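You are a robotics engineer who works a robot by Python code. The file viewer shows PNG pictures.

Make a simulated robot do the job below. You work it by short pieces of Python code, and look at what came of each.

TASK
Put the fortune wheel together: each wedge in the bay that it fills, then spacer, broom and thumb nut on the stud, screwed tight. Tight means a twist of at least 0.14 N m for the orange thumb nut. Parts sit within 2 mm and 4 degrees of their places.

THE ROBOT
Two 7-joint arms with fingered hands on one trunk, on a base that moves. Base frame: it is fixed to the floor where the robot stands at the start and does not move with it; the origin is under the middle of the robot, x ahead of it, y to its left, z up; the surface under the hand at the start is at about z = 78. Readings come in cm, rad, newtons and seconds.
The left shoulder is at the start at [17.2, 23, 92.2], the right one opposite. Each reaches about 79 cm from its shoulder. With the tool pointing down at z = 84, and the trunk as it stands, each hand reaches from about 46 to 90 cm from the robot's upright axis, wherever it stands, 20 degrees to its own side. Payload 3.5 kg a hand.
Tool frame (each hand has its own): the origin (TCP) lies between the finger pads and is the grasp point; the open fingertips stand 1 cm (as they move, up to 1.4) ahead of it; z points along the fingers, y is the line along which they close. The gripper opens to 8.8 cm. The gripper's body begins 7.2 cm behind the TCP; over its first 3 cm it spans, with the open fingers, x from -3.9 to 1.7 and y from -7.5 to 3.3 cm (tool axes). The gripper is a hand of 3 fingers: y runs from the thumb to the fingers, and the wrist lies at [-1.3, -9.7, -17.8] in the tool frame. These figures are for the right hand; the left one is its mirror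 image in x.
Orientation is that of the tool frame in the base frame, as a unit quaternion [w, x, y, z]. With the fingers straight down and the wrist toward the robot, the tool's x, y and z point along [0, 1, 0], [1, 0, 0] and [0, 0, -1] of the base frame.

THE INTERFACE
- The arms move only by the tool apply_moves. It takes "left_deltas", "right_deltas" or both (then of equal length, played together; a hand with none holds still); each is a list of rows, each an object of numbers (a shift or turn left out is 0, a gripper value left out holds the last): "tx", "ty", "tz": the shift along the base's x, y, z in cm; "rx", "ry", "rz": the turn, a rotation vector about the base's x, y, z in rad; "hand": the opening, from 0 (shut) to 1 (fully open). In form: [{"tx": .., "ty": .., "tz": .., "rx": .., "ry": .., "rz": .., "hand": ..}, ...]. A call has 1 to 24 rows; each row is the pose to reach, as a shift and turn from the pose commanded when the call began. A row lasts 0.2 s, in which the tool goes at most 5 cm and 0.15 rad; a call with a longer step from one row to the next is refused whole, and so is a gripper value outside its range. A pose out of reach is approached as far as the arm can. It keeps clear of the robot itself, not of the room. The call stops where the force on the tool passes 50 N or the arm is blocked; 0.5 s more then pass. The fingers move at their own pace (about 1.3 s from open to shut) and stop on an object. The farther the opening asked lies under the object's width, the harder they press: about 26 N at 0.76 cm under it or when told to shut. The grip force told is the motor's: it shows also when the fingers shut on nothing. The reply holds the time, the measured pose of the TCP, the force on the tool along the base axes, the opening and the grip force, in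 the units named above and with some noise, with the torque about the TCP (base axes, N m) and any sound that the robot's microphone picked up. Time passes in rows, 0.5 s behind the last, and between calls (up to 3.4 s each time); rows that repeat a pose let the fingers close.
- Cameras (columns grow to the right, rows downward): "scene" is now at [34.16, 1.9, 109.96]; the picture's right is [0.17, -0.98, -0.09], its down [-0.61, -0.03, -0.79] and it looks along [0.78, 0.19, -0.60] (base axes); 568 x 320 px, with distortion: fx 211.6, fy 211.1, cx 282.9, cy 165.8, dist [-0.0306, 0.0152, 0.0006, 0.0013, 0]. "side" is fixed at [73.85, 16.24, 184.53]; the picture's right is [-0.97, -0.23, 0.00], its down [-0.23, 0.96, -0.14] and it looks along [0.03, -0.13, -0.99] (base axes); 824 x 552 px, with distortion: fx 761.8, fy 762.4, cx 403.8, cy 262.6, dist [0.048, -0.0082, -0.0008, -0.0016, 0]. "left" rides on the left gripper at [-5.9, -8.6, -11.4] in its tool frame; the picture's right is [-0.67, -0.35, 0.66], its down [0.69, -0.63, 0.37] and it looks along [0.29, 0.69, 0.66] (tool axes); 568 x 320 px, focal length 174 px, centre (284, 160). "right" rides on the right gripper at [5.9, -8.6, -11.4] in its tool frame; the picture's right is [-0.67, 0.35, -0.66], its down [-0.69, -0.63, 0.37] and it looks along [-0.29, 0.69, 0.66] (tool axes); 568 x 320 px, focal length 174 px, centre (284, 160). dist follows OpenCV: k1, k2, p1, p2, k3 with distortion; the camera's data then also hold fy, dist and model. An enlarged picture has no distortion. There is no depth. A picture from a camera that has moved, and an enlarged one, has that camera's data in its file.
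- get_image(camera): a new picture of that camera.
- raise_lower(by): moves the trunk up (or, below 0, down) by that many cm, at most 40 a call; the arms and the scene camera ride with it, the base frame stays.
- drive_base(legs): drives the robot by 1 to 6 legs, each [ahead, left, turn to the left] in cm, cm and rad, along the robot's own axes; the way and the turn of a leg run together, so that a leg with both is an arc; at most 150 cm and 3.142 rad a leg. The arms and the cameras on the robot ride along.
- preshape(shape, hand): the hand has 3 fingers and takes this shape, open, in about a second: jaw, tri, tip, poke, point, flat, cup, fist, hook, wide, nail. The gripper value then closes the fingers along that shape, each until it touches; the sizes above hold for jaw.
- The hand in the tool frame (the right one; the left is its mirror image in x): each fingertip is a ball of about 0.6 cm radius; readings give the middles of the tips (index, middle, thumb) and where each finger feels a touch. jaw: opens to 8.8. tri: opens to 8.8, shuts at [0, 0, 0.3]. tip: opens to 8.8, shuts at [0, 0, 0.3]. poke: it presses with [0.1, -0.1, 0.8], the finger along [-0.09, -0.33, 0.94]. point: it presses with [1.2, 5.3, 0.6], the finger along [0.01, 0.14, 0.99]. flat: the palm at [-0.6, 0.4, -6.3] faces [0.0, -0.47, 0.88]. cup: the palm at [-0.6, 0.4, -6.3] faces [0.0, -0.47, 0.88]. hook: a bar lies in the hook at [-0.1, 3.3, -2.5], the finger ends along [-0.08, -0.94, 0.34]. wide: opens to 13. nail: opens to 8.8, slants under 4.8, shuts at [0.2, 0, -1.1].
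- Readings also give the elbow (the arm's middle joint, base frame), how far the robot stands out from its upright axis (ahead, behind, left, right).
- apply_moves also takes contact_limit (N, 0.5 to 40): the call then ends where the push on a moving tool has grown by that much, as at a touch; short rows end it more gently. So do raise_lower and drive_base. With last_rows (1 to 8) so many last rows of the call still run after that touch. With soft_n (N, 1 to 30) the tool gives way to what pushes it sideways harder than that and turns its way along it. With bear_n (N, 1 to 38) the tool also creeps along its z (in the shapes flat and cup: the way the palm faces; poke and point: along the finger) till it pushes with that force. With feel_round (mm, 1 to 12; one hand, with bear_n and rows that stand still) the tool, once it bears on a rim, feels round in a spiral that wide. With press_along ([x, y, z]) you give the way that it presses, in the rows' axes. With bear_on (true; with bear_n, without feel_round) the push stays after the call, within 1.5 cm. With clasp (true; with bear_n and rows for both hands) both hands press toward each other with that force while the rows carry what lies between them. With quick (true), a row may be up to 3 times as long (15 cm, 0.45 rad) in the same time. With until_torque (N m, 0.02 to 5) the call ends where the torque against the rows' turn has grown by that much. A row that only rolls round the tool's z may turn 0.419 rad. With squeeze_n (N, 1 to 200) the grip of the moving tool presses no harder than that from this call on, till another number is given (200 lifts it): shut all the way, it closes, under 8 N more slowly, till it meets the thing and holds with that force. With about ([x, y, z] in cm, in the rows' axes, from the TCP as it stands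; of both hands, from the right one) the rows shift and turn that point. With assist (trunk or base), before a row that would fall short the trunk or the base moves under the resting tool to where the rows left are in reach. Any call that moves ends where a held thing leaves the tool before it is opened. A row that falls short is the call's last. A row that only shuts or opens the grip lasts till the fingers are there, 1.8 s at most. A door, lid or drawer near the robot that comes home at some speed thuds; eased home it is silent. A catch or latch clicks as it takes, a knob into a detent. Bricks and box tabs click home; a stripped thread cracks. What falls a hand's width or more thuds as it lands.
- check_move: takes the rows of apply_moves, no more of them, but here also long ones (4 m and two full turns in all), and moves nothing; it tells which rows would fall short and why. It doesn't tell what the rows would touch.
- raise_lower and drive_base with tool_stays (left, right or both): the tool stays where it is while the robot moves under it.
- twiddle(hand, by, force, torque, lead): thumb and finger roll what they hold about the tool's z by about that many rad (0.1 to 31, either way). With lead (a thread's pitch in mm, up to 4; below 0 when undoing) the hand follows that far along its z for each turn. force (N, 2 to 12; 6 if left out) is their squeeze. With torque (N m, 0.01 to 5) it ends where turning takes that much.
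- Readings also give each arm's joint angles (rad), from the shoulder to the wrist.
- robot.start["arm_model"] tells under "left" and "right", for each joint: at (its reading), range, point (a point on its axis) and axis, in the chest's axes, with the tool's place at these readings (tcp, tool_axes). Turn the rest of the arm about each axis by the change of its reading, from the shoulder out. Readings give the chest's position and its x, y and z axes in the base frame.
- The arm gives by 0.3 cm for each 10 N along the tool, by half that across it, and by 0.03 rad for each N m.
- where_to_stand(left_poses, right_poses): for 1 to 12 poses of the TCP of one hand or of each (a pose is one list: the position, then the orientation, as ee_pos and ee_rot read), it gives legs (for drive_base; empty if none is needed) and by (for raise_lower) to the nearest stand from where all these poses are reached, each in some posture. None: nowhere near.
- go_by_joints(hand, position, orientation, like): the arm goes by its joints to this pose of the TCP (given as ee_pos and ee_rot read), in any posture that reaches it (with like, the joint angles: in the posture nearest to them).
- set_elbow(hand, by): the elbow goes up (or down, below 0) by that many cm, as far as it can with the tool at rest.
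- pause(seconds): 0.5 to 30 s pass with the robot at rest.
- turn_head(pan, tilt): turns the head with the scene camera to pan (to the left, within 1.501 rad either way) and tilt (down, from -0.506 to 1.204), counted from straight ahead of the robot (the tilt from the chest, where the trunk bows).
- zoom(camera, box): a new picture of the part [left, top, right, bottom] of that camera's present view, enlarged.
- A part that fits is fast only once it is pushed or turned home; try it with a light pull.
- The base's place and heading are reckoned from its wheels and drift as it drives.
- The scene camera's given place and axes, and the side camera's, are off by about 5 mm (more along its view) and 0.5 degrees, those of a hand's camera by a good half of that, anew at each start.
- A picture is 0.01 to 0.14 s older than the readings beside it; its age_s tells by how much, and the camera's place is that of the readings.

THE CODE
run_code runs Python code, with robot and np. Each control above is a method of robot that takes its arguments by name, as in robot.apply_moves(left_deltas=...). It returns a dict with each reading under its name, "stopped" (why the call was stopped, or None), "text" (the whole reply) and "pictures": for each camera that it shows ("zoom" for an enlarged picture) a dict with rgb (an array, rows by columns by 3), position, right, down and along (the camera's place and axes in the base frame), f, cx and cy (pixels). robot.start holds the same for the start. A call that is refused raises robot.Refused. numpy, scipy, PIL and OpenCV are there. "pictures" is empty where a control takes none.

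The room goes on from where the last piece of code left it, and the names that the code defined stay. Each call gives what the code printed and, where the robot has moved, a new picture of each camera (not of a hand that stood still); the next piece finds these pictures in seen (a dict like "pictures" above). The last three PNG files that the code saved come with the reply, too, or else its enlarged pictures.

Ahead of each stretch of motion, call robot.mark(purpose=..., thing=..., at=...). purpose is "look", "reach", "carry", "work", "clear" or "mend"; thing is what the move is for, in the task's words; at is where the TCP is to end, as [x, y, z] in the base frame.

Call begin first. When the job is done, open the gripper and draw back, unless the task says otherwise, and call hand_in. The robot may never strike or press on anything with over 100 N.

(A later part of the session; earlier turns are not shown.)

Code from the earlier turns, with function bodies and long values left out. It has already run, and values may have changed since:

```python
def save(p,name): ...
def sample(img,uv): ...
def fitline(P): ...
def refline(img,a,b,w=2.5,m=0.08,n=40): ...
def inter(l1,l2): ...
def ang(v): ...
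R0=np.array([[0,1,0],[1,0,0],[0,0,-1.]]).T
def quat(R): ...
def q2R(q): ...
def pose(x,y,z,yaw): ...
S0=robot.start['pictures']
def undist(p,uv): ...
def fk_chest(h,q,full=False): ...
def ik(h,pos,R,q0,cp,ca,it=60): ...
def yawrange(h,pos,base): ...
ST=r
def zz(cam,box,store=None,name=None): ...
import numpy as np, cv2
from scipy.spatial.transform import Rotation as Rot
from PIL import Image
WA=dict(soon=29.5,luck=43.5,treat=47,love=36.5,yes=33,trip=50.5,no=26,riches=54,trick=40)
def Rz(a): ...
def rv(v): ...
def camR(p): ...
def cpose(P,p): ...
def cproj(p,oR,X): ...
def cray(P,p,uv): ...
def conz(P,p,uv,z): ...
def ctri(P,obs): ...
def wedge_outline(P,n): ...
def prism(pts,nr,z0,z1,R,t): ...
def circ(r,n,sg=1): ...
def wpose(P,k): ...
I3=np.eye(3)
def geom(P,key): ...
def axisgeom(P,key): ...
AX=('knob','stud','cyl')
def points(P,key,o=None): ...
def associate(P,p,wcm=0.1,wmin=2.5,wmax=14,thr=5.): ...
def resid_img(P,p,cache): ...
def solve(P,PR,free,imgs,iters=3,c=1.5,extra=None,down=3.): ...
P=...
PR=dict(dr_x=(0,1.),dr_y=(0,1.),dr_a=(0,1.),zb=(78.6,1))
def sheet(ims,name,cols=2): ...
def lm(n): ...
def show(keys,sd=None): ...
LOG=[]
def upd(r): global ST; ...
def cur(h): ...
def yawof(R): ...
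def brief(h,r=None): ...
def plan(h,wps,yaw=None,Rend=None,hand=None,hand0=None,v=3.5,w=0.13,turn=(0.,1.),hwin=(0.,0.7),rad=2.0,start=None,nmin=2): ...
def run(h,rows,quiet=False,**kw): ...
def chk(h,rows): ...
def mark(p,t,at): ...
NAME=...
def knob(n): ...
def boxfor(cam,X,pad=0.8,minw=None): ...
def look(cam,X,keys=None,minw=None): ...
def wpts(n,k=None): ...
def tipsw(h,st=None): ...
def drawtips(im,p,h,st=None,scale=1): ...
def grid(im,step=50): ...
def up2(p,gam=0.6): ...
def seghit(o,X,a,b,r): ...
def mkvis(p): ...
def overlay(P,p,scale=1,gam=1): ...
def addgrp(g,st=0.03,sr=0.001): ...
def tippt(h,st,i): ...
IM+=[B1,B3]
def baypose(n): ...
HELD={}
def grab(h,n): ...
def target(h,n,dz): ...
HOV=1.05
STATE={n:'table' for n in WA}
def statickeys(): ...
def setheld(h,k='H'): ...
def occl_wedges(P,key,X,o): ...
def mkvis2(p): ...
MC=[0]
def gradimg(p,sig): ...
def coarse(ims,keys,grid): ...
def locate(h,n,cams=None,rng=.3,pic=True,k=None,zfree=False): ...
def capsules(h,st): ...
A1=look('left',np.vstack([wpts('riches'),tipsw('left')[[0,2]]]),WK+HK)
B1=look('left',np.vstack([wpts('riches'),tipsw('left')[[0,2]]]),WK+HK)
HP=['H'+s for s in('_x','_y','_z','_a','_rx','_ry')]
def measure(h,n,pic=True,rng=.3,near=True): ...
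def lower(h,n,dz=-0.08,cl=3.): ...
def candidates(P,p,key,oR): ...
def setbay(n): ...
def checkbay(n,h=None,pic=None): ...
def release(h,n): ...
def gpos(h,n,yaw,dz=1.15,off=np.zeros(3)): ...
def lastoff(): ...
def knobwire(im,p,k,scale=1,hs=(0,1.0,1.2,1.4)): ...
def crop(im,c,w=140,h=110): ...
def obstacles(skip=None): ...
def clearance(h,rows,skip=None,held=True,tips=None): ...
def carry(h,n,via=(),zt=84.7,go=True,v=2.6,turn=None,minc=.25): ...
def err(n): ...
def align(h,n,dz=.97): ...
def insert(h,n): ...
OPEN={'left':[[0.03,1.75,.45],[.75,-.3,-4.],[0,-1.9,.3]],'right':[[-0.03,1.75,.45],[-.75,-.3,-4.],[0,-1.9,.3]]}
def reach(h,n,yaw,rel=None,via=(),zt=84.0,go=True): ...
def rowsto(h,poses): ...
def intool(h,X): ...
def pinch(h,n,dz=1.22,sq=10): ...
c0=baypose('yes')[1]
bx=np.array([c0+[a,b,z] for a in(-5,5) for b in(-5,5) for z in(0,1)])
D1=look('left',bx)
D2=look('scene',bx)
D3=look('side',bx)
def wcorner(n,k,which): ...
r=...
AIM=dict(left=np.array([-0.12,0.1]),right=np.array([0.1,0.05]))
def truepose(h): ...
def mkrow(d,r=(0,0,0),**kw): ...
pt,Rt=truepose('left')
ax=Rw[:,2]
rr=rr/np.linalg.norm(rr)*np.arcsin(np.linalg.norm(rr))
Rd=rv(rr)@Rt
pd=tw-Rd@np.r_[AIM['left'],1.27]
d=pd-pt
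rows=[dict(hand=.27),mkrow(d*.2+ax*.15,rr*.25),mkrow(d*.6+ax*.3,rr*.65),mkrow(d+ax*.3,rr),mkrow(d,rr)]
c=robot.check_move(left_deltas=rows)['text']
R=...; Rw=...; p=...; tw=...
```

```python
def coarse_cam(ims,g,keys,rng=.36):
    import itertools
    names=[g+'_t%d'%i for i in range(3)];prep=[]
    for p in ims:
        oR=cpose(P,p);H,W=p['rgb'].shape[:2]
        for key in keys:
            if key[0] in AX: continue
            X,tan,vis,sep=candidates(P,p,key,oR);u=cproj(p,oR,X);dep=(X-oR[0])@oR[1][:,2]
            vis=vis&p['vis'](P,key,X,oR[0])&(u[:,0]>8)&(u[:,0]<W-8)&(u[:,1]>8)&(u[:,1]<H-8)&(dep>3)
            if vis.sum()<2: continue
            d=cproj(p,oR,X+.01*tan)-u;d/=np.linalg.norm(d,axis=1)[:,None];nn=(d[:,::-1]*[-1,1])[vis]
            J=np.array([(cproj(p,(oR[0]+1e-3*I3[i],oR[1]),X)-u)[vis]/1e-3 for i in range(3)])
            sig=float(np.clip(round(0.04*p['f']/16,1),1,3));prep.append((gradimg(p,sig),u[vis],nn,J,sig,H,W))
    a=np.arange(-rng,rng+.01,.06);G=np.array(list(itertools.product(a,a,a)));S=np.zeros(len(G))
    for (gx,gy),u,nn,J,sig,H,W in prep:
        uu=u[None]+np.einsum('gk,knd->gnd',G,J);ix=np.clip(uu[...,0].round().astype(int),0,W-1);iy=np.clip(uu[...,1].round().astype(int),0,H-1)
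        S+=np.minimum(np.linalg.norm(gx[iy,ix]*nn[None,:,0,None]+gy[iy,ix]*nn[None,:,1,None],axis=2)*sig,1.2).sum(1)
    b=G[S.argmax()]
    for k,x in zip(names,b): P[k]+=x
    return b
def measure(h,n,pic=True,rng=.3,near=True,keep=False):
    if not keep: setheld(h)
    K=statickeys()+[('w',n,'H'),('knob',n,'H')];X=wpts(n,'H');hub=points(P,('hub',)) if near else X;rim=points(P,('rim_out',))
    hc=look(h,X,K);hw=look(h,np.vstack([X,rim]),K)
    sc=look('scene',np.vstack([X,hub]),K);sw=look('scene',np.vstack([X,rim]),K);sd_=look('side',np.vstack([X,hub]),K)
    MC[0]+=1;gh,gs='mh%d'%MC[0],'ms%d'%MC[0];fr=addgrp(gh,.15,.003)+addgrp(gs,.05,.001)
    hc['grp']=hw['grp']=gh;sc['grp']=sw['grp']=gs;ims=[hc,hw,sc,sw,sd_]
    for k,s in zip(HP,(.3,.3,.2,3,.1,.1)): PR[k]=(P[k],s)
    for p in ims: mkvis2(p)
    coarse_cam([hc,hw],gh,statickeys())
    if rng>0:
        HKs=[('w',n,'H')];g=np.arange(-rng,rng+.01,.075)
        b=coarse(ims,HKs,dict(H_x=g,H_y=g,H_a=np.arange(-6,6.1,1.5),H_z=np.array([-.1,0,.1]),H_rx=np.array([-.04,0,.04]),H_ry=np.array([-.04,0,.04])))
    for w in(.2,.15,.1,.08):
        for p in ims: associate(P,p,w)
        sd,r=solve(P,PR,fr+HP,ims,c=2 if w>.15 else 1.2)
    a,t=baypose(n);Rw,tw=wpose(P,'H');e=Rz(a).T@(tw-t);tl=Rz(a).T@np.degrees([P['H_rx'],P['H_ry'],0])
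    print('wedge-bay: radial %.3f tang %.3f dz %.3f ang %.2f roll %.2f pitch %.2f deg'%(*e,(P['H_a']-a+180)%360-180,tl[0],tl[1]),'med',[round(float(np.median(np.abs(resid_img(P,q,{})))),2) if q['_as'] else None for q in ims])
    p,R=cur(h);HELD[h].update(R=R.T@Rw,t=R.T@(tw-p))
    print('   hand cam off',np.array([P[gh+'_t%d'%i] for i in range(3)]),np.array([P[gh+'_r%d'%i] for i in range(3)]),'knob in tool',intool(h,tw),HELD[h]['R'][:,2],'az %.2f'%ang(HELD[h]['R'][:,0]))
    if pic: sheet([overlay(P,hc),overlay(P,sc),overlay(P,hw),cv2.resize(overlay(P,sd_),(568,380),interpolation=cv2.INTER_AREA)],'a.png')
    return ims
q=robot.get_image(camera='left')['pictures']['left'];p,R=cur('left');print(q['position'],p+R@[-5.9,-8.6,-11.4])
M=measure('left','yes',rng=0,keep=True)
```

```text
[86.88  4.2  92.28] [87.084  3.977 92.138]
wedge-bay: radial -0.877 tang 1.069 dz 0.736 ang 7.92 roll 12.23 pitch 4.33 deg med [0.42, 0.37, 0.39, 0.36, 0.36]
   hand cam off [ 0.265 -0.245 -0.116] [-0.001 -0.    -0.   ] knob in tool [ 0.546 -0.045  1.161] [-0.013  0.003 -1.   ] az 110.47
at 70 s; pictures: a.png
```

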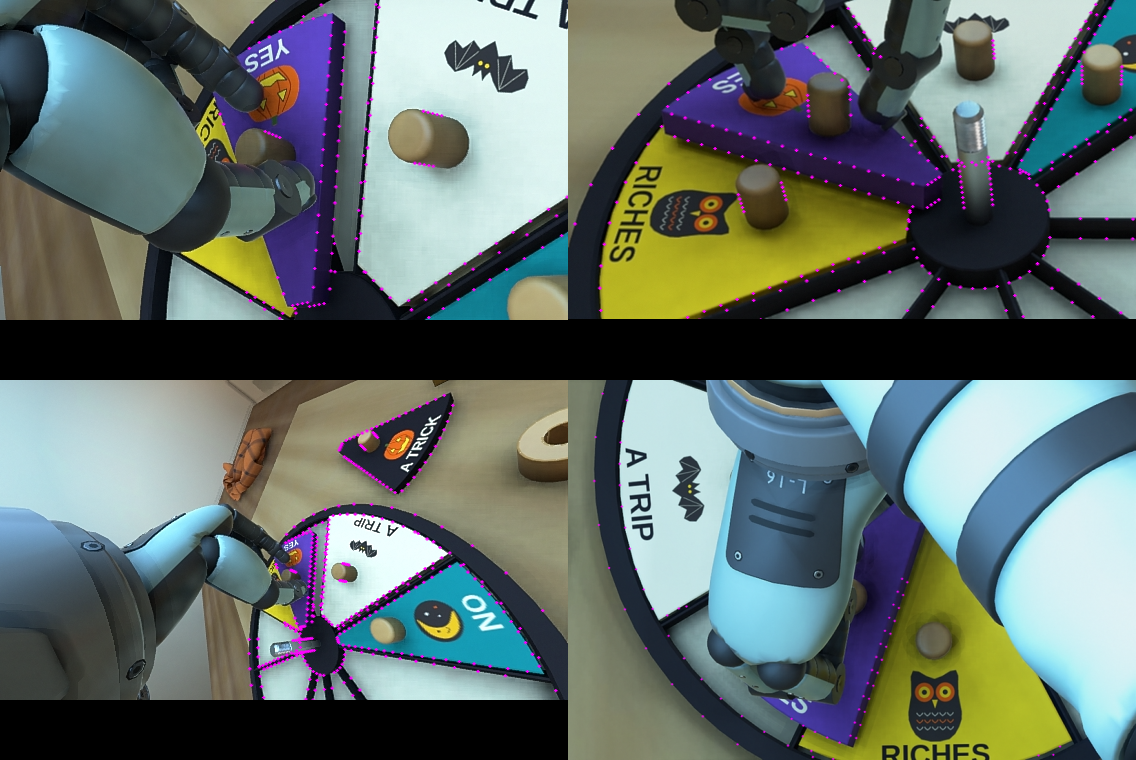

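```python
def camintool(q,st,h):
    p=np.array(st[h+'_ee_pos']);R=q2R(st[h+'_ee_rot']);return R.T@(np.array(q['position'])-p),R.T@camR(q)
CT={h:camintool(dict(S0[h]),robot.start,h) for h in('left','right')}
def cmp(q,st,h='left'):
    t,R=camintool(q,st,h);print(t-CT[h][0],Rot.from_matrix(R@CT[h][1].T).as_rotvec())
for q in [x for x in IM if x['cam']=='left' and 'st' in x]+[D1,M[0],M[1]]: cmp(q,q['st'])
r=upd(robot.pause(seconds=.5));brief('left')
q=dict(robot.get_image(camera='left')['pictures']['left']);cmp(q,ST);print(q['position'])
M=measure('left','yes',rng=0,keep=True,pic=False)
for l in LOG[-6:]: print(l['t'],l['left_ee_pos'],l['left_ee_rot'],l['left_joint angles'],l['chest position'])
```

```text
[0.075 0.037 0.079] [ 0.007  0.002 -0.001]
[0.075 0.037 0.079] [ 0.007  0.002 -0.001]
[0.075 0.037 0.079] [ 0.007  0.002 -0.001]
[-0.151  0.068  0.069] [ 0.001 -0.     0.002]
[ 0.219  0.229 -0.082] [ 0.004 -0.001  0.001]
[ 0.219  0.229 -0.082] [ 0.004 -0.001  0.001]
left t 70.7 stop None pos [79.01 13.01 82.57] yaw 89.43 z [-0.209  0.038 -0.977] F [-0.2, 0.2, -0.3] T [0.03, 0.01, 0.0] w 2.28 gf 0.0 tips [[0.01, 1.72, 0.46], [0.72, -0.29, -3.92], [0.03, -1.92, 0.22]]
    left_mean force: [-0.07, -0.01, 0.06] | right_mean force: [0.16, -0.1, -0.14]
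[ 0.217  0.218 -0.073] [ 0.003 -0.001  0.001]
[86.87  4.18 92.29]
wedge-bay: radial -0.876 tang 1.069 dz 0.735 ang 7.91 roll 12.23 pitch 4.33 deg med [0.41, 0.36, 0.38, 0.35, 0.36]
   hand cam off [ 0.273 -0.239 -0.123] [-0.001 -0.    -0.   ] knob in tool [ 0.542 -0.042  1.174] [-0.013  0.002 -1.   ] az 110.48
52.4 [92.75, 29.94, 82.26] [0.0, 0.934, 0.358, 0.002] [1.937, 0.778, -0.67, 0.609, 2.112, -1.782, -0.311] [33.59, -6.3, 91.17]
53.6 [92.44, 29.61, 80.63] [-0.001, 0.933, 0.359, -0.001] [1.89, 0.789, -0.668, 0.672, 2.103, -1.756, -0.293] [33.59, -6.31, 91.17]
55.1 [92.39, 29.59, 80.67] [-0.001, 0.934, 0.359, -0.001] [1.888, 0.791, -0.668, 0.677, 2.103, -1.758, -0.29] [33.59, -6.31, 91.17]
60.3 [80.08, 12.56, 82.93] [0.003, -0.001, 1.0, -0.001] [2.777, 0.515, -2.192, 1.412, 2.67, -1.937, 3.019] [33.46, -6.54, 91.15]
70.2 [79.02, 13.02, 82.55] [-0.105, 0.003, 0.994, 0.019] [2.697, 0.473, -2.162, 1.279, 2.861, -2.211, 2.997] [33.47, -6.29, 91.44]
70.7 [79.01, 13.01, 82.57] [-0.105, 0.003, 0.994, 0.019] [2.698, 0.473, -2.162, 1.279, 2.861, -2.211, 2.997] [33.47, -6.29, 91.44]
at 71 s; pictures: scene, side, 442_zoom.png, 444_zoom.png, 446_zoom.png
```

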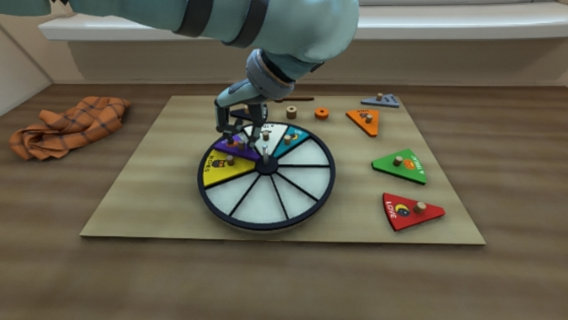

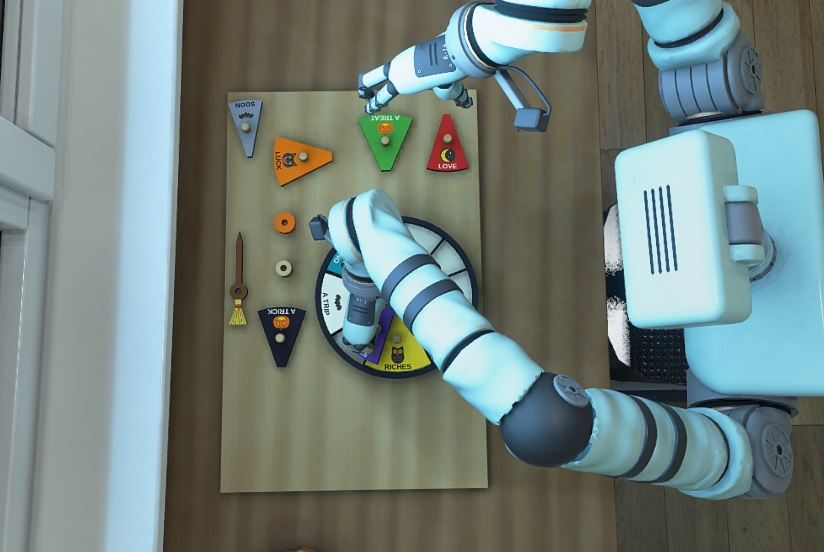

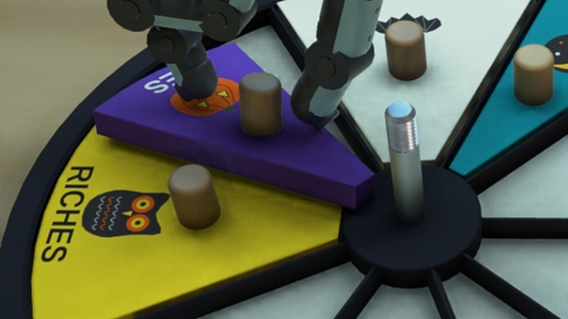

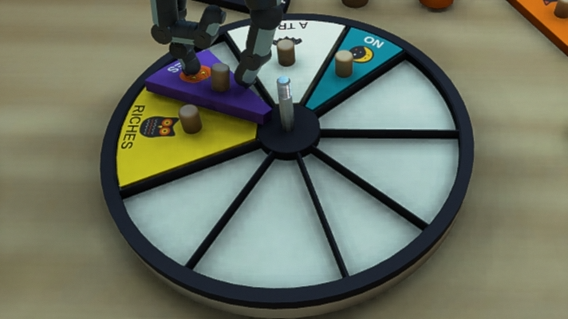

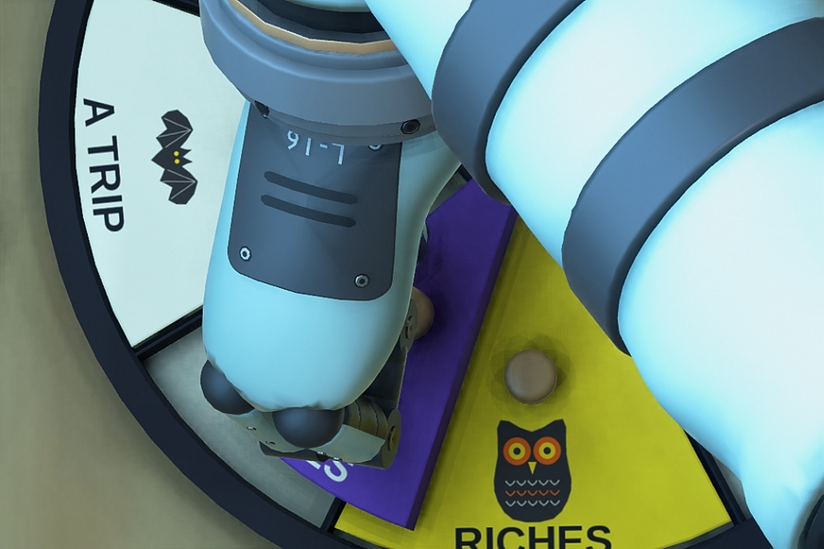

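```python
import glob,json
fs=sorted(glob.glob('*.png'));print(len(fs),fs[-14:])
im=Image.open('442_zoom.png');print(im.info)
```

```text
2 ['a.png', 'b.png']
Traceback (most recent call last):
  File "code53", line 4, in <module>
    im=Image.open('442_zoom.png');print(im.info)
FileNotFoundError: [Errno 2] No such file or directory: '442_zoom.png'
at 71 s; pictures: none, as the robot has not moved
```

```python
def camtool(q):
    o,Rc=cpose(P,q);h=q['cam'];t0,Rt0=CT[h]
    Rm=rv([P[h+'_r%d'%i] for i in range(3)]);tm=np.array([P[h+'_t%d'%i] for i in range(3)])
    R=Rc@(Rt0@Rm).T;return o-R@(t0+Rt0@tm),R
pt,Rt=camtool(M[0]);print('tool by camera',pt,'reading',cur('left')[0],'knob in tool',Rt.T@(wpose(P,'H')[1]-pt))
tp=pt+np.array(ST['left_fingertips'])[[0,2]]@Rt.T
E1=look('left',tp);E1['grp']=M[0]['grp'];E2=look('scene',tp);E2['grp']=M[2]['grp']
def circles(im,q,Xs,scale,r=.6,col=(255,60,0)):
    oR=cpose(P,q);b=np.linspace(0,2*np.pi,60)
    for X in Xs:
        v=(X-oR[0])/np.linalg.norm(X-oR[0]);e1=np.cross(v,[0,0,1.]);e1/=np.linalg.norm(e1);e2=np.cross(v,e1)
        uu=cproj(q,oR,X+r*(np.cos(b)[:,None]*e1+np.sin(b)[:,None]*e2))
        cv2.polylines(im,[(((uu+.5)*scale-.5)*16).astype(np.int32)],True,col,1,cv2.LINE_AA,4)
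    return im
sheet([circles(up2(q,.5),q,tp,2,.55) for q in(E1,E2)],'a.png',1)
# the first, steady pinch on the yellow wedge
B1['keys']=[('w','riches','T'),('knob','riches','T')];B1.pop('grp',None);B1.pop('vis',None);mkvis(B1)
P.update(T_x=68.96-.248*.259+.051*.966,T_y=21.35-.248*.966-.051*.259,T_z=81.58-1.152,T_a=102.3,T_rx=-.03,T_ry=0.01)
TP=['T'+s for s in('_x','_y','_z','_a','_rx','_ry')]
for k,s in zip(TP,(.2,.2,.1,2,.02,.02)): PR[k]=(P[k],s)
for w in(.25,.15,.1,.08):
    associate(P,B1,w);sd,r=solve(P,PR,TP,[B1])
p_,R_=camtool(B1);print('riches knob in tool',R_.T@(wpose(P,'T')[1]-p_),np.median(np.abs(r)),[round(sd[k],3) for k in TP])
```

```text
tool by camera [79.106 12.952 82.524] reading [79.01 13.01 82.57] knob in tool [ 0.348 -0.226  1.213]
riches knob in tool [-0.251  0.105  1.166] 0.28479383828565574 [np.float64(0.031), np.float64(0.023), np.float64(0.047), np.float64(0.476), np.float64(0.013), np.float64(0.012)]
at 71 s; pictures: a.png
```

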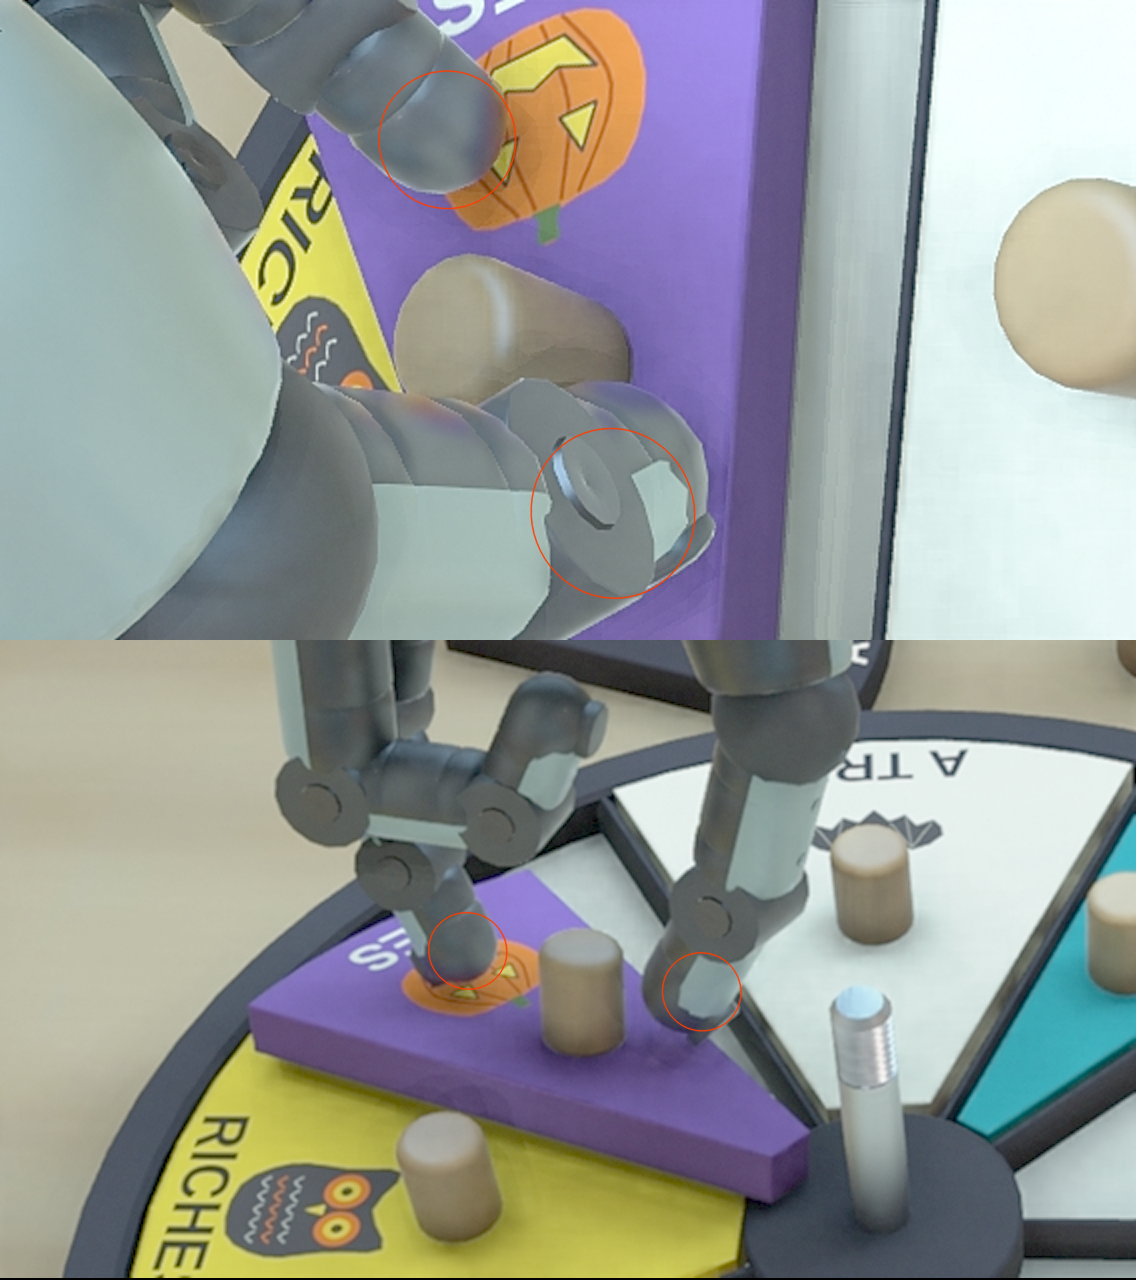

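```python
for nm,a,b in[('index',(220,64),(229.5,152.5)),('thumb',(311,233.5),(343,172.5))]:
    X,e=ctri(P,[(E1,a),(E2,b)]);print(nm,Rt.T@(X-pt),e)
for q in(A1,):
    q['keys']=[('w','riches','T'),('knob','riches','T')];q.pop('grp',None);mkvis(q)
    P.update(T_x=68.96,T_y=21.1,T_z=79.45,T_a=102.3,T_rx=0.,T_ry=0.)
    for k,s in zip(TP,(.2,.2,.1,2,.01,.01)): PR[k]=(P[k],s)
    for w in(.25,.15,.1,.08):
        associate(P,q,w);sd,r=solve(P,PR,TP,[q])
    p_,R_=camtool(q);print('riches at shut',R_.T@(wpose(P,'T')[1]-p_))
```

```text
index [0.003 1.833 0.42 ] [0.015 0.015]
thumb [-0.14  -1.639  0.31 ] [0.021 0.021]
riches at shut [-0.237  0.144  1.12 ]
at 71 s; pictures: none, as the robot has not moved
```

```python
LASTH={}
_look=look
def look(cam,X,keys=None,minw=None):
    p=_look(cam,X,keys,minw)
    if cam in('left','right'): LASTH[cam]=p
    return p
def truepose(h):
    q=LASTH[h];assert 'grp' in q;return camtool(q)
def intool(h,X):
    p,R=truepose(h);return R.T@(X-p)
LASTH['left']=M[1]
pt,Rt=truepose('left');Rw,tw=wpose(P,'H');ax=Rw[:,2]
rr=np.cross(Rt[:,2],-ax);Rd=rv(ax*np.radians(-9))@rv(rr)@Rt;rr=Rot.from_matrix(Rd@Rt.T).as_rotvec()
pd=tw-Rd@np.r_[AIM['left'],1.25];d=pd-pt;print(d,rr)
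rows=[mkrow(d*.5+ax*.05,rr*.5),mkrow(d,rr)]
c=robot.check_move(left_deltas=rows)['text'];print(c)
run('left',rows);print(ST['left_joint angles'])
M=measure('left','yes',rng=0,keep=True)
```

```text
[-0.45  -0.308  0.124] [-0.032  0.02  -0.153]
every row is in reach
left fingertips at the last pose, as now bent (base frame): [[78.6, 14.5, 82.4], [78.6, 12.4, 86.9], [78.1, 10.9, 82.6]]
left t 71.5 stop None pos [78.47 12.96 82.75] yaw 80.96 z [-0.222  0.041 -0.974] F [-1.4, 1.3, 0.8] T [-0.01, -0.02, 0.03] w 2.28 gf 0.0 tips [[0.01, 1.72, 0.46], [0.72, -0.29, -3.92], [0.03, -1.92, 0.22]]
    left joints allow a turn about the tool's z of: [3.142, 0.0]
[2.688, 0.541, -2.07, 1.374, 2.745, -2.189, 2.918]
wedge-bay: radial -0.880 tang 1.070 dz 0.740 ang 7.87 roll 12.22 pitch 4.28 deg med [0.4, 0.42, 0.44, 0.36, 0.36]
   hand cam off [ 0.125 -0.114 -0.087] [-0.001 -0.001 -0.   ] knob in tool [-0.114  0.001  1.255] [ 0.002  0.005 -1.   ] az 101.86
at 71 s; pictures: scene, left, side, a.png
```

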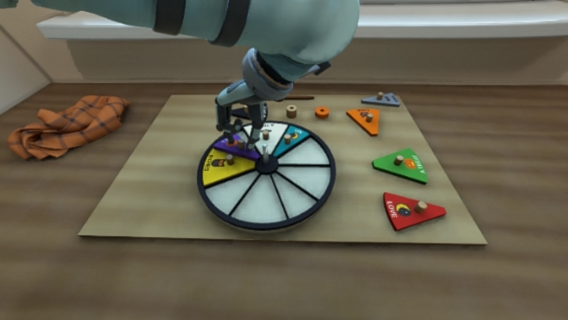

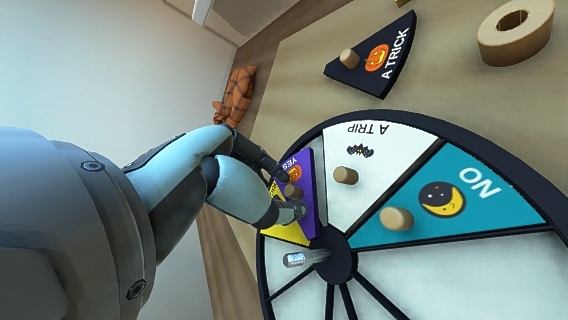

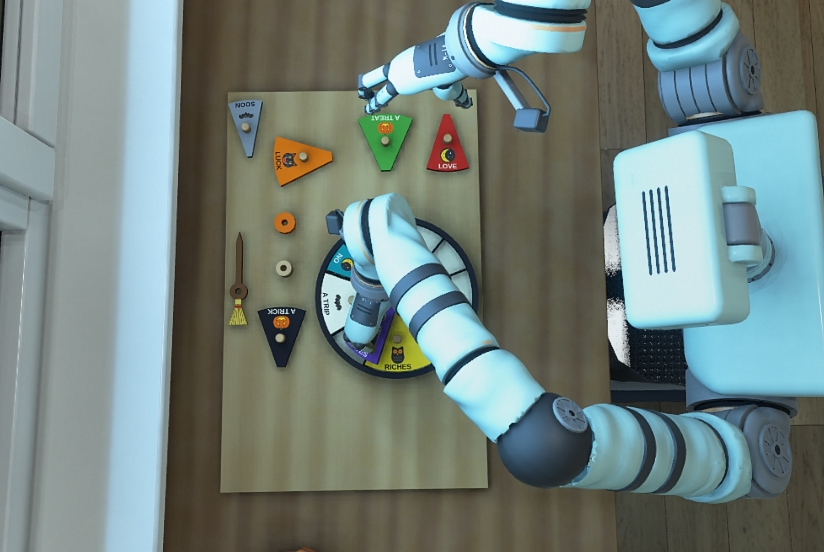

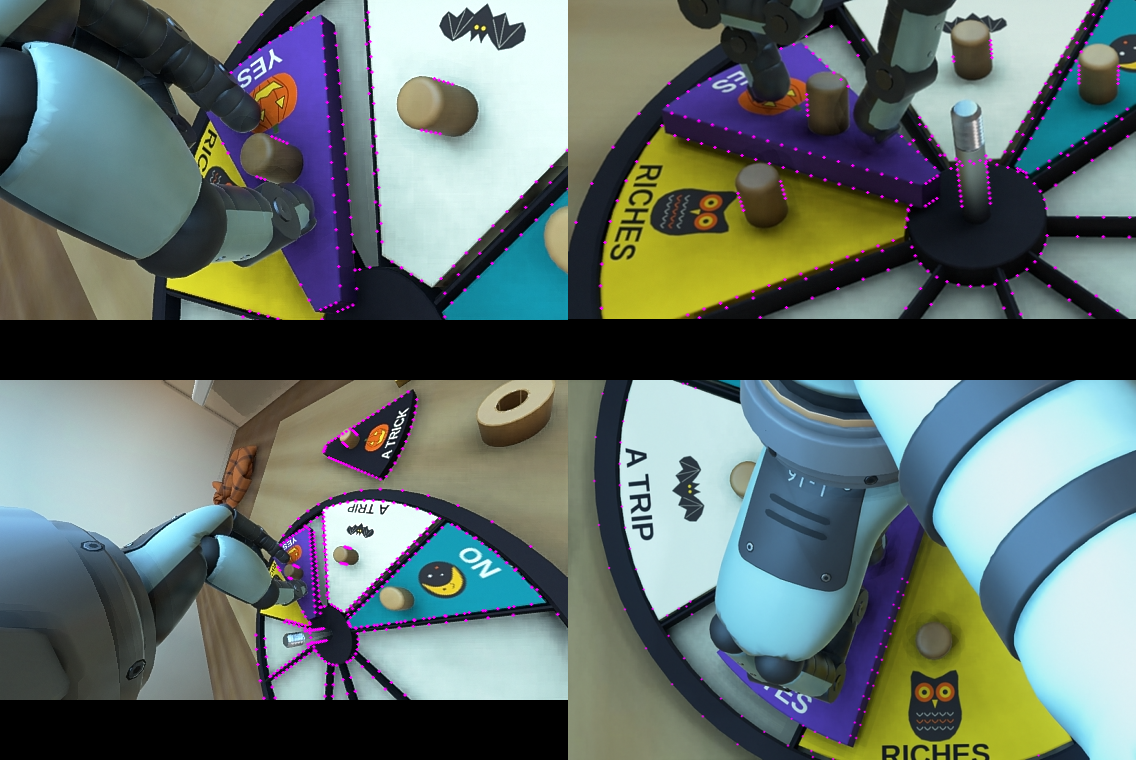

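```python
r=run('left',[dict(hand=0.)],squeeze_n=7)
M=measure('left','yes',rng=.15,keep=True,pic=False)
t=intool('left',wpose(P,'H')[1])
if -.3<t[0]<.05 and r['left_grasp_force']>3:
    pt,Rt=target('left','yes',HOV);p,R=cur('left');d=pt-p;rr=Rot.from_matrix(Rt@R.T).as_rotvec();up=np.array([0,0,1.])
    rows=[mkrow(up*.3,rr*.1),mkrow(d*.2+up*.5,rr*.4),mkrow(d*.55+up*.4,rr*.75),mkrow(d*.9+up*.2,rr),mkrow(d,rr)]
    print(clearance('left',rows));c=robot.check_move(left_deltas=rows)['text'];print(c)
    if c.startswith('every'):
        r=run('left',rows);M=measure('left','yes',rng=.3)
```

```text
left t 72.8 stop None pos [78.44 12.95 82.76] yaw 81.07 z [-0.222  0.041 -0.974] F [-0.9, 1.0, 0.3] T [0.01, -0.02, 0.02] w 0.67 gf 7.3 tips [[-0.15, 0.68, 0.3], [0.73, -0.33, -4.45], [0.07, -1.14, 0.22]]
    left_mean force: [0.04, -0.16, 0.3] | left_touch: [[-0.06, 0.47, 0.28], -, [-0.2, -0.85, 0.3]] | right_mean force: [0.09, -0.13, 0.13] | left joints allow a turn about the tool's z of: [3.142, 0.0]
wedge-bay: radial -0.913 tang 1.000 dz 0.799 ang 4.66 roll 11.63 pitch 3.90 deg med [0.41, 0.38, 0.45, 0.37, 0.31]
   hand cam off [ 0.122 -0.115 -0.08 ] [-0.001 -0.001  0.   ] knob in tool [-0.18  -0.028  1.186] [ 0.013  0.002 -1.   ] az 105.17
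{'held-wheel': -0.61, 'held-stud': 0.86, 'held-riches': 0.93, 'hand-wheel': 1.24, 'hand-stud': 1.55}
every row is in reach
left fingertips at the last pose, as now bent (base frame): [[79.8, 13.8, 82.7], [78.8, 13.1, 87.4], [79.2, 12.0, 82.8]]
left t 74.1 stop None pos [79.52 13.28 83.04] yaw 76.22 z [-0.008  0.001 -1.   ] F [0.7, -0.5, -0.6] T [0.01, 0.0, 0.03] w 0.62 gf 2.9 tips [[-0.08, 0.74, 0.41], [0.79, -0.22, -4.6], [-0.04, -1.17, 0.23]]
    left_touch: [[-0.17, 0.36, 0.49], -, [-0.13, -0.8, 0.31]] | left joints allow a turn about the tool's z of: [3.316, -0.349]
wedge-bay: radial -0.058 tang 0.088 dz 1.040 ang 1.16 roll 0.74 pitch 0.70 deg med [0.33, 0.4, 0.32, 0.35, 0.35]
   hand cam off [ 0.135 -0.155  0.025] [-0.001 -0.001 -0.   ] knob in tool [-0.163 -0.036  1.219] [-0.008  0.008 -1.   ] az 103.76
at 74 s; pictures: scene, left, side, a.png
```

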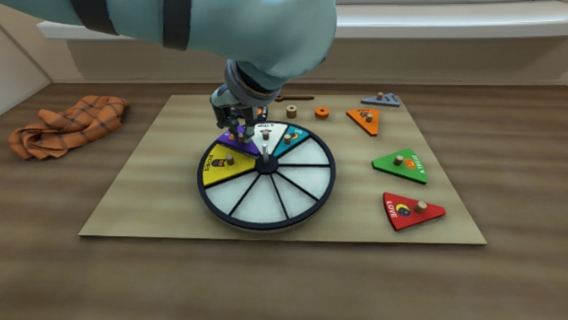

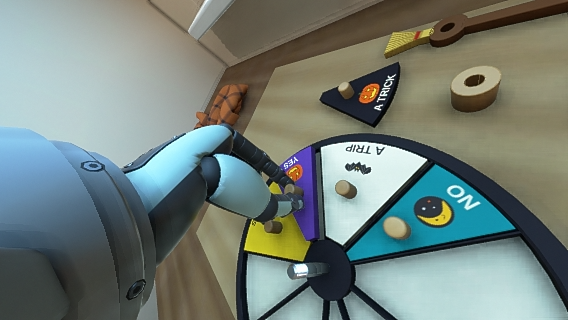

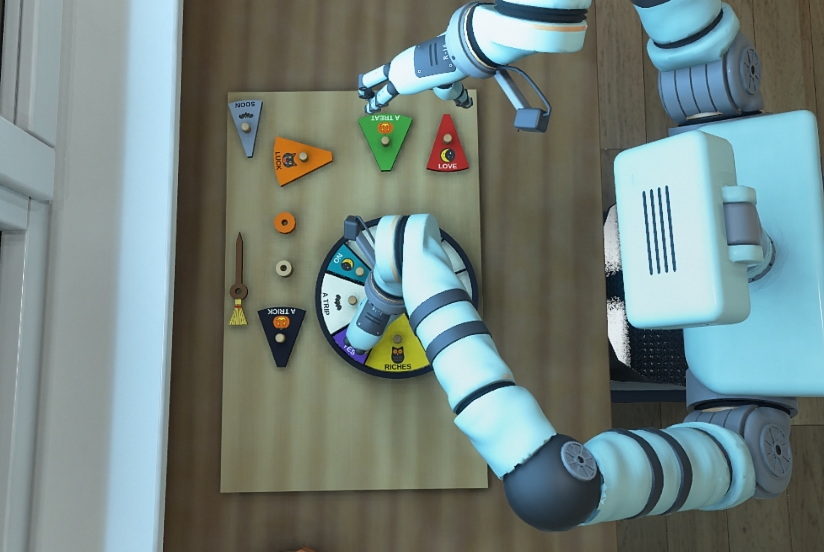

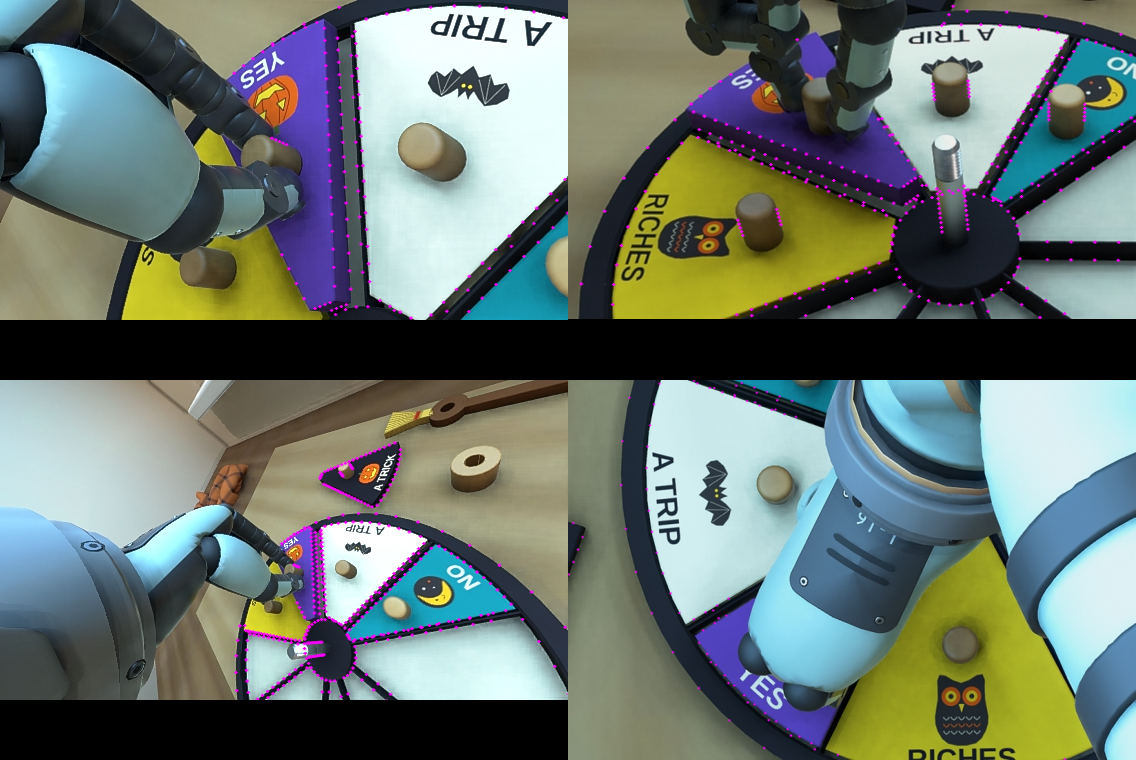

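```python
mark('carry',NAME['yes'],target('left','yes',0)[0])
M=insert('left','yes')
```

```text
to [79.608 13.288 81.916]
left t 75.5 stop None pos [79.64 13.21 81.9 ] yaw 75.18 z [ 0.007  0.005 -1.   ] F [-0.3, -0.1, 2.2] T [-0.02, 0.01, -0.02] w 0.62 gf 3.2 tips [[-0.08, 0.74, 0.41], [0.79, -0.22, -4.6], [-0.04, -1.17, 0.23]]
    left_touch: [[-0.05, 0.4, 0.4], -, [-0.11, -0.75, 0.33]] | left joints allow a turn about the tool's z of: [3.316, -0.349]
wedge-bay: radial 0.053 tang -0.110 dz -0.149 ang -1.10 roll 2.25 pitch 2.16 deg med [0.45, 0.44, 0.39, 0.4, 0.43]
   hand cam off [ 0.237 -0.152 -0.117] [-0.001 -0.    -0.   ] knob in tool [-0.208 -0.052  1.311] [-0.052  0.034 -0.998] az 104.93
at 75 s; pictures: scene, left, side, a.png
```

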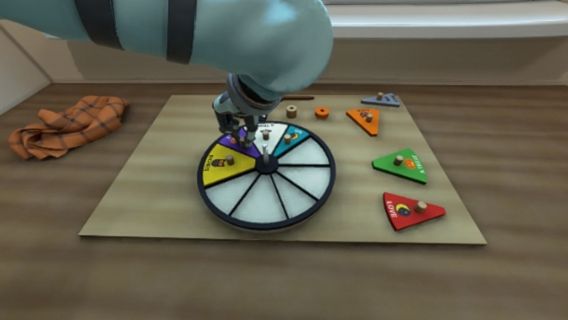

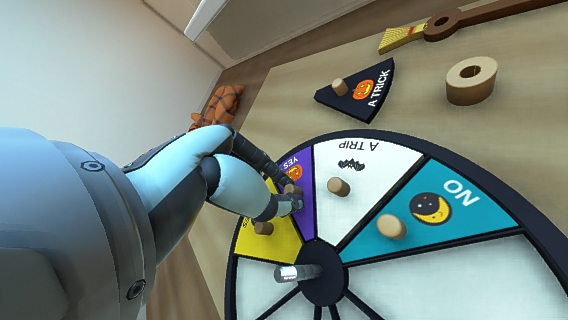

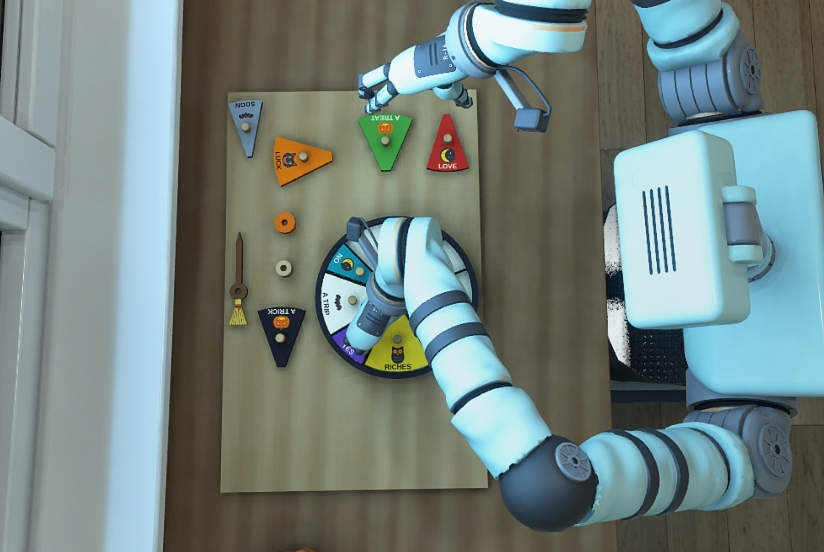

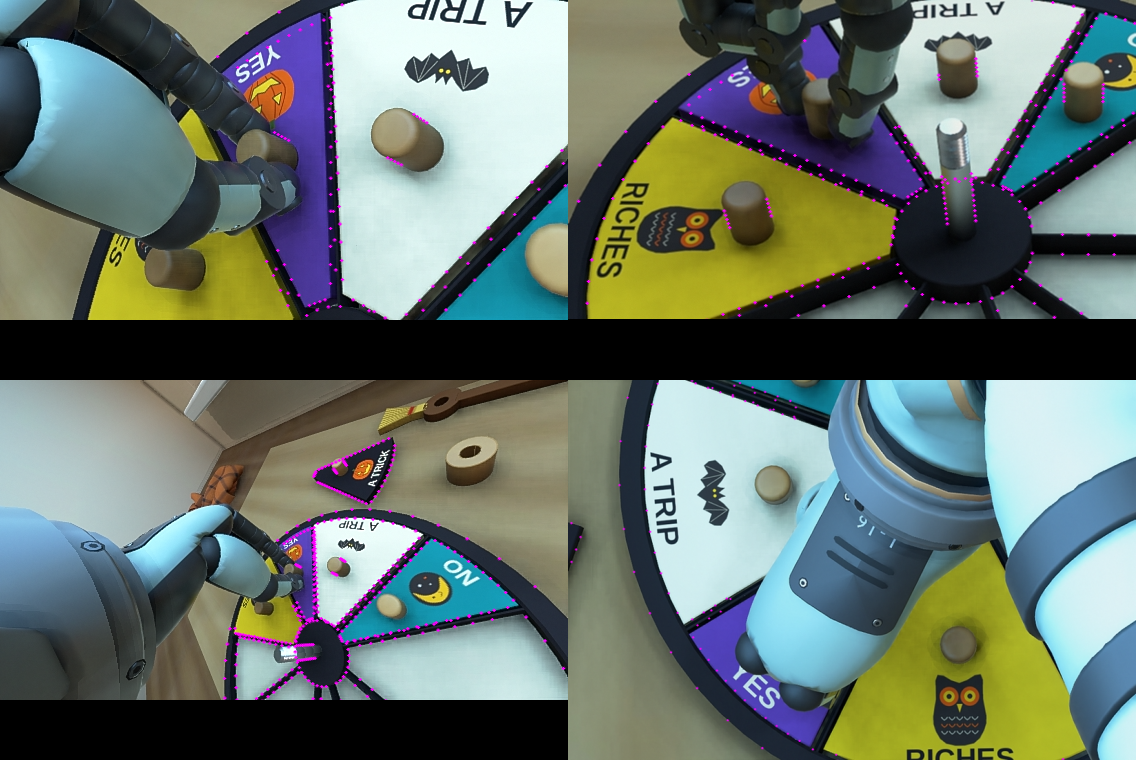

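```python
def gpos(h,n,yaw,dz=1.2,off=np.zeros(3)):
    return knob(n)-Rz(yaw)@R0@np.r_[AIM[h],0]+[0,0,dz]-off
def locate(h,n,rng=0,pic=True,k=None):
    k=k or n;K=statickeys();X=wpts(n,k)
    ims=[look(h,np.vstack([X,tipsw(h)[[0,2]]]),K),look(h,np.vstack([X,points(P,('rim_out',))]),K),look('scene',X,K),look('side',X,K),look('scene',np.vstack([X,points(P,('rim_out',))]),K)]
    MC[0]+=1;gh,gs='mh%d'%MC[0],'ms%d'%MC[0];fr=addgrp(gh,.15,.003)+addgrp(gs,.04,.001)
    for p in ims:
        if p['cam']!='side': p['grp']=gh if p['cam']==h else gs
        mkvis2(p)
    coarse_cam(ims[:2],gh,K)
    if rng>0: print('coarse',coarse(ims,[('w',n,k),('knob',n,k)],{k+'_x':np.arange(-rng,rng+.01,.06),k+'_y':np.arange(-rng,rng+.01,.06),k+'_a':np.arange(-4,4.1,1.)}))
    ps=[k+s for s in('_x','_y','_a')]
    for w in(.15,.1,.08):
        for p in ims: associate(P,p,w)
        sd,r=solve(P,PR,fr+ps,ims,c=1.5)
    show(ps,sd);off=np.array([P[gh+'_t%d'%i] for i in range(3)]);print('   hand cam off',off,np.array([P[gh+'_r%d'%i] for i in range(3)]),'med',[round(float(np.median(np.abs(resid_img(P,q,{})))),2) if q['_as'] else None for q in ims],'true-reading',truepose(h)[0]-cur(h)[0],'knob in tool',intool(h,wpose(P,k)[1]))
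    if pic:
        pt,Rt=truepose(h);tp=pt+np.array(ST[h+'_fingertips'])[[0,2]]@Rt.T
        sheet([circles(overlay(P,ims[0]),ims[0],tp,1,.55),circles(overlay(P,ims[2]),ims[2],tp,1,.55),overlay(P,ims[1]),cv2.resize(overlay(P,ims[3]),(568,380),interpolation=cv2.INTER_AREA)],'a.png')
    return ims
rows,ok=reach('left','trick',12,rel='yes')
if ok:
    I=checkbay('yes',pic='b.png');M=locate('left','trick')
```

```text
11 rows {'hand-yes': 0.47, 'hand-wheel': 0.52, 'hand-trick': 0.79, 'hand-stud': 1.36, 'hand-trip': 2.2}
left t 79.4 stop None pos [90.77 17.27 82.25] yaw 11.61 z [-0.     0.003 -1.   ] F [-1.0, -0.5, 0.0] T [-0.04, 0.03, 0.02] w 1.84 gf 0.1 tips [[0.02, 1.69, 0.37], [0.69, -0.35, -3.95], [-0.08, -1.77, 0.34]]
    left joints allow a turn about the tool's z of: [1.571, -1.396]
   hover target [90.991 17.18  82.248]
yes in bay: radial 0.058 tang -0.051 dz 0.002 ang 0.01 roll -0.30 pitch -0.16 sd [0.017 0.012 0.022 0.19  0.005 0.006]
trick_x=91.115(0.014) trick_y=17.084(0.009) trick_a=-75.504(0.186)
   hand cam off [ 0.027 -0.021 -0.096] [-0.    -0.    -0.001] med [0.15, 0.38, 0.31, 0.15, 0.4] true-reading [ 0.2   -0.006 -0.147] knob in tool [-0.211  0.109  2.654]
at 79 s; pictures: scene, left, side, b.png, a.png
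```

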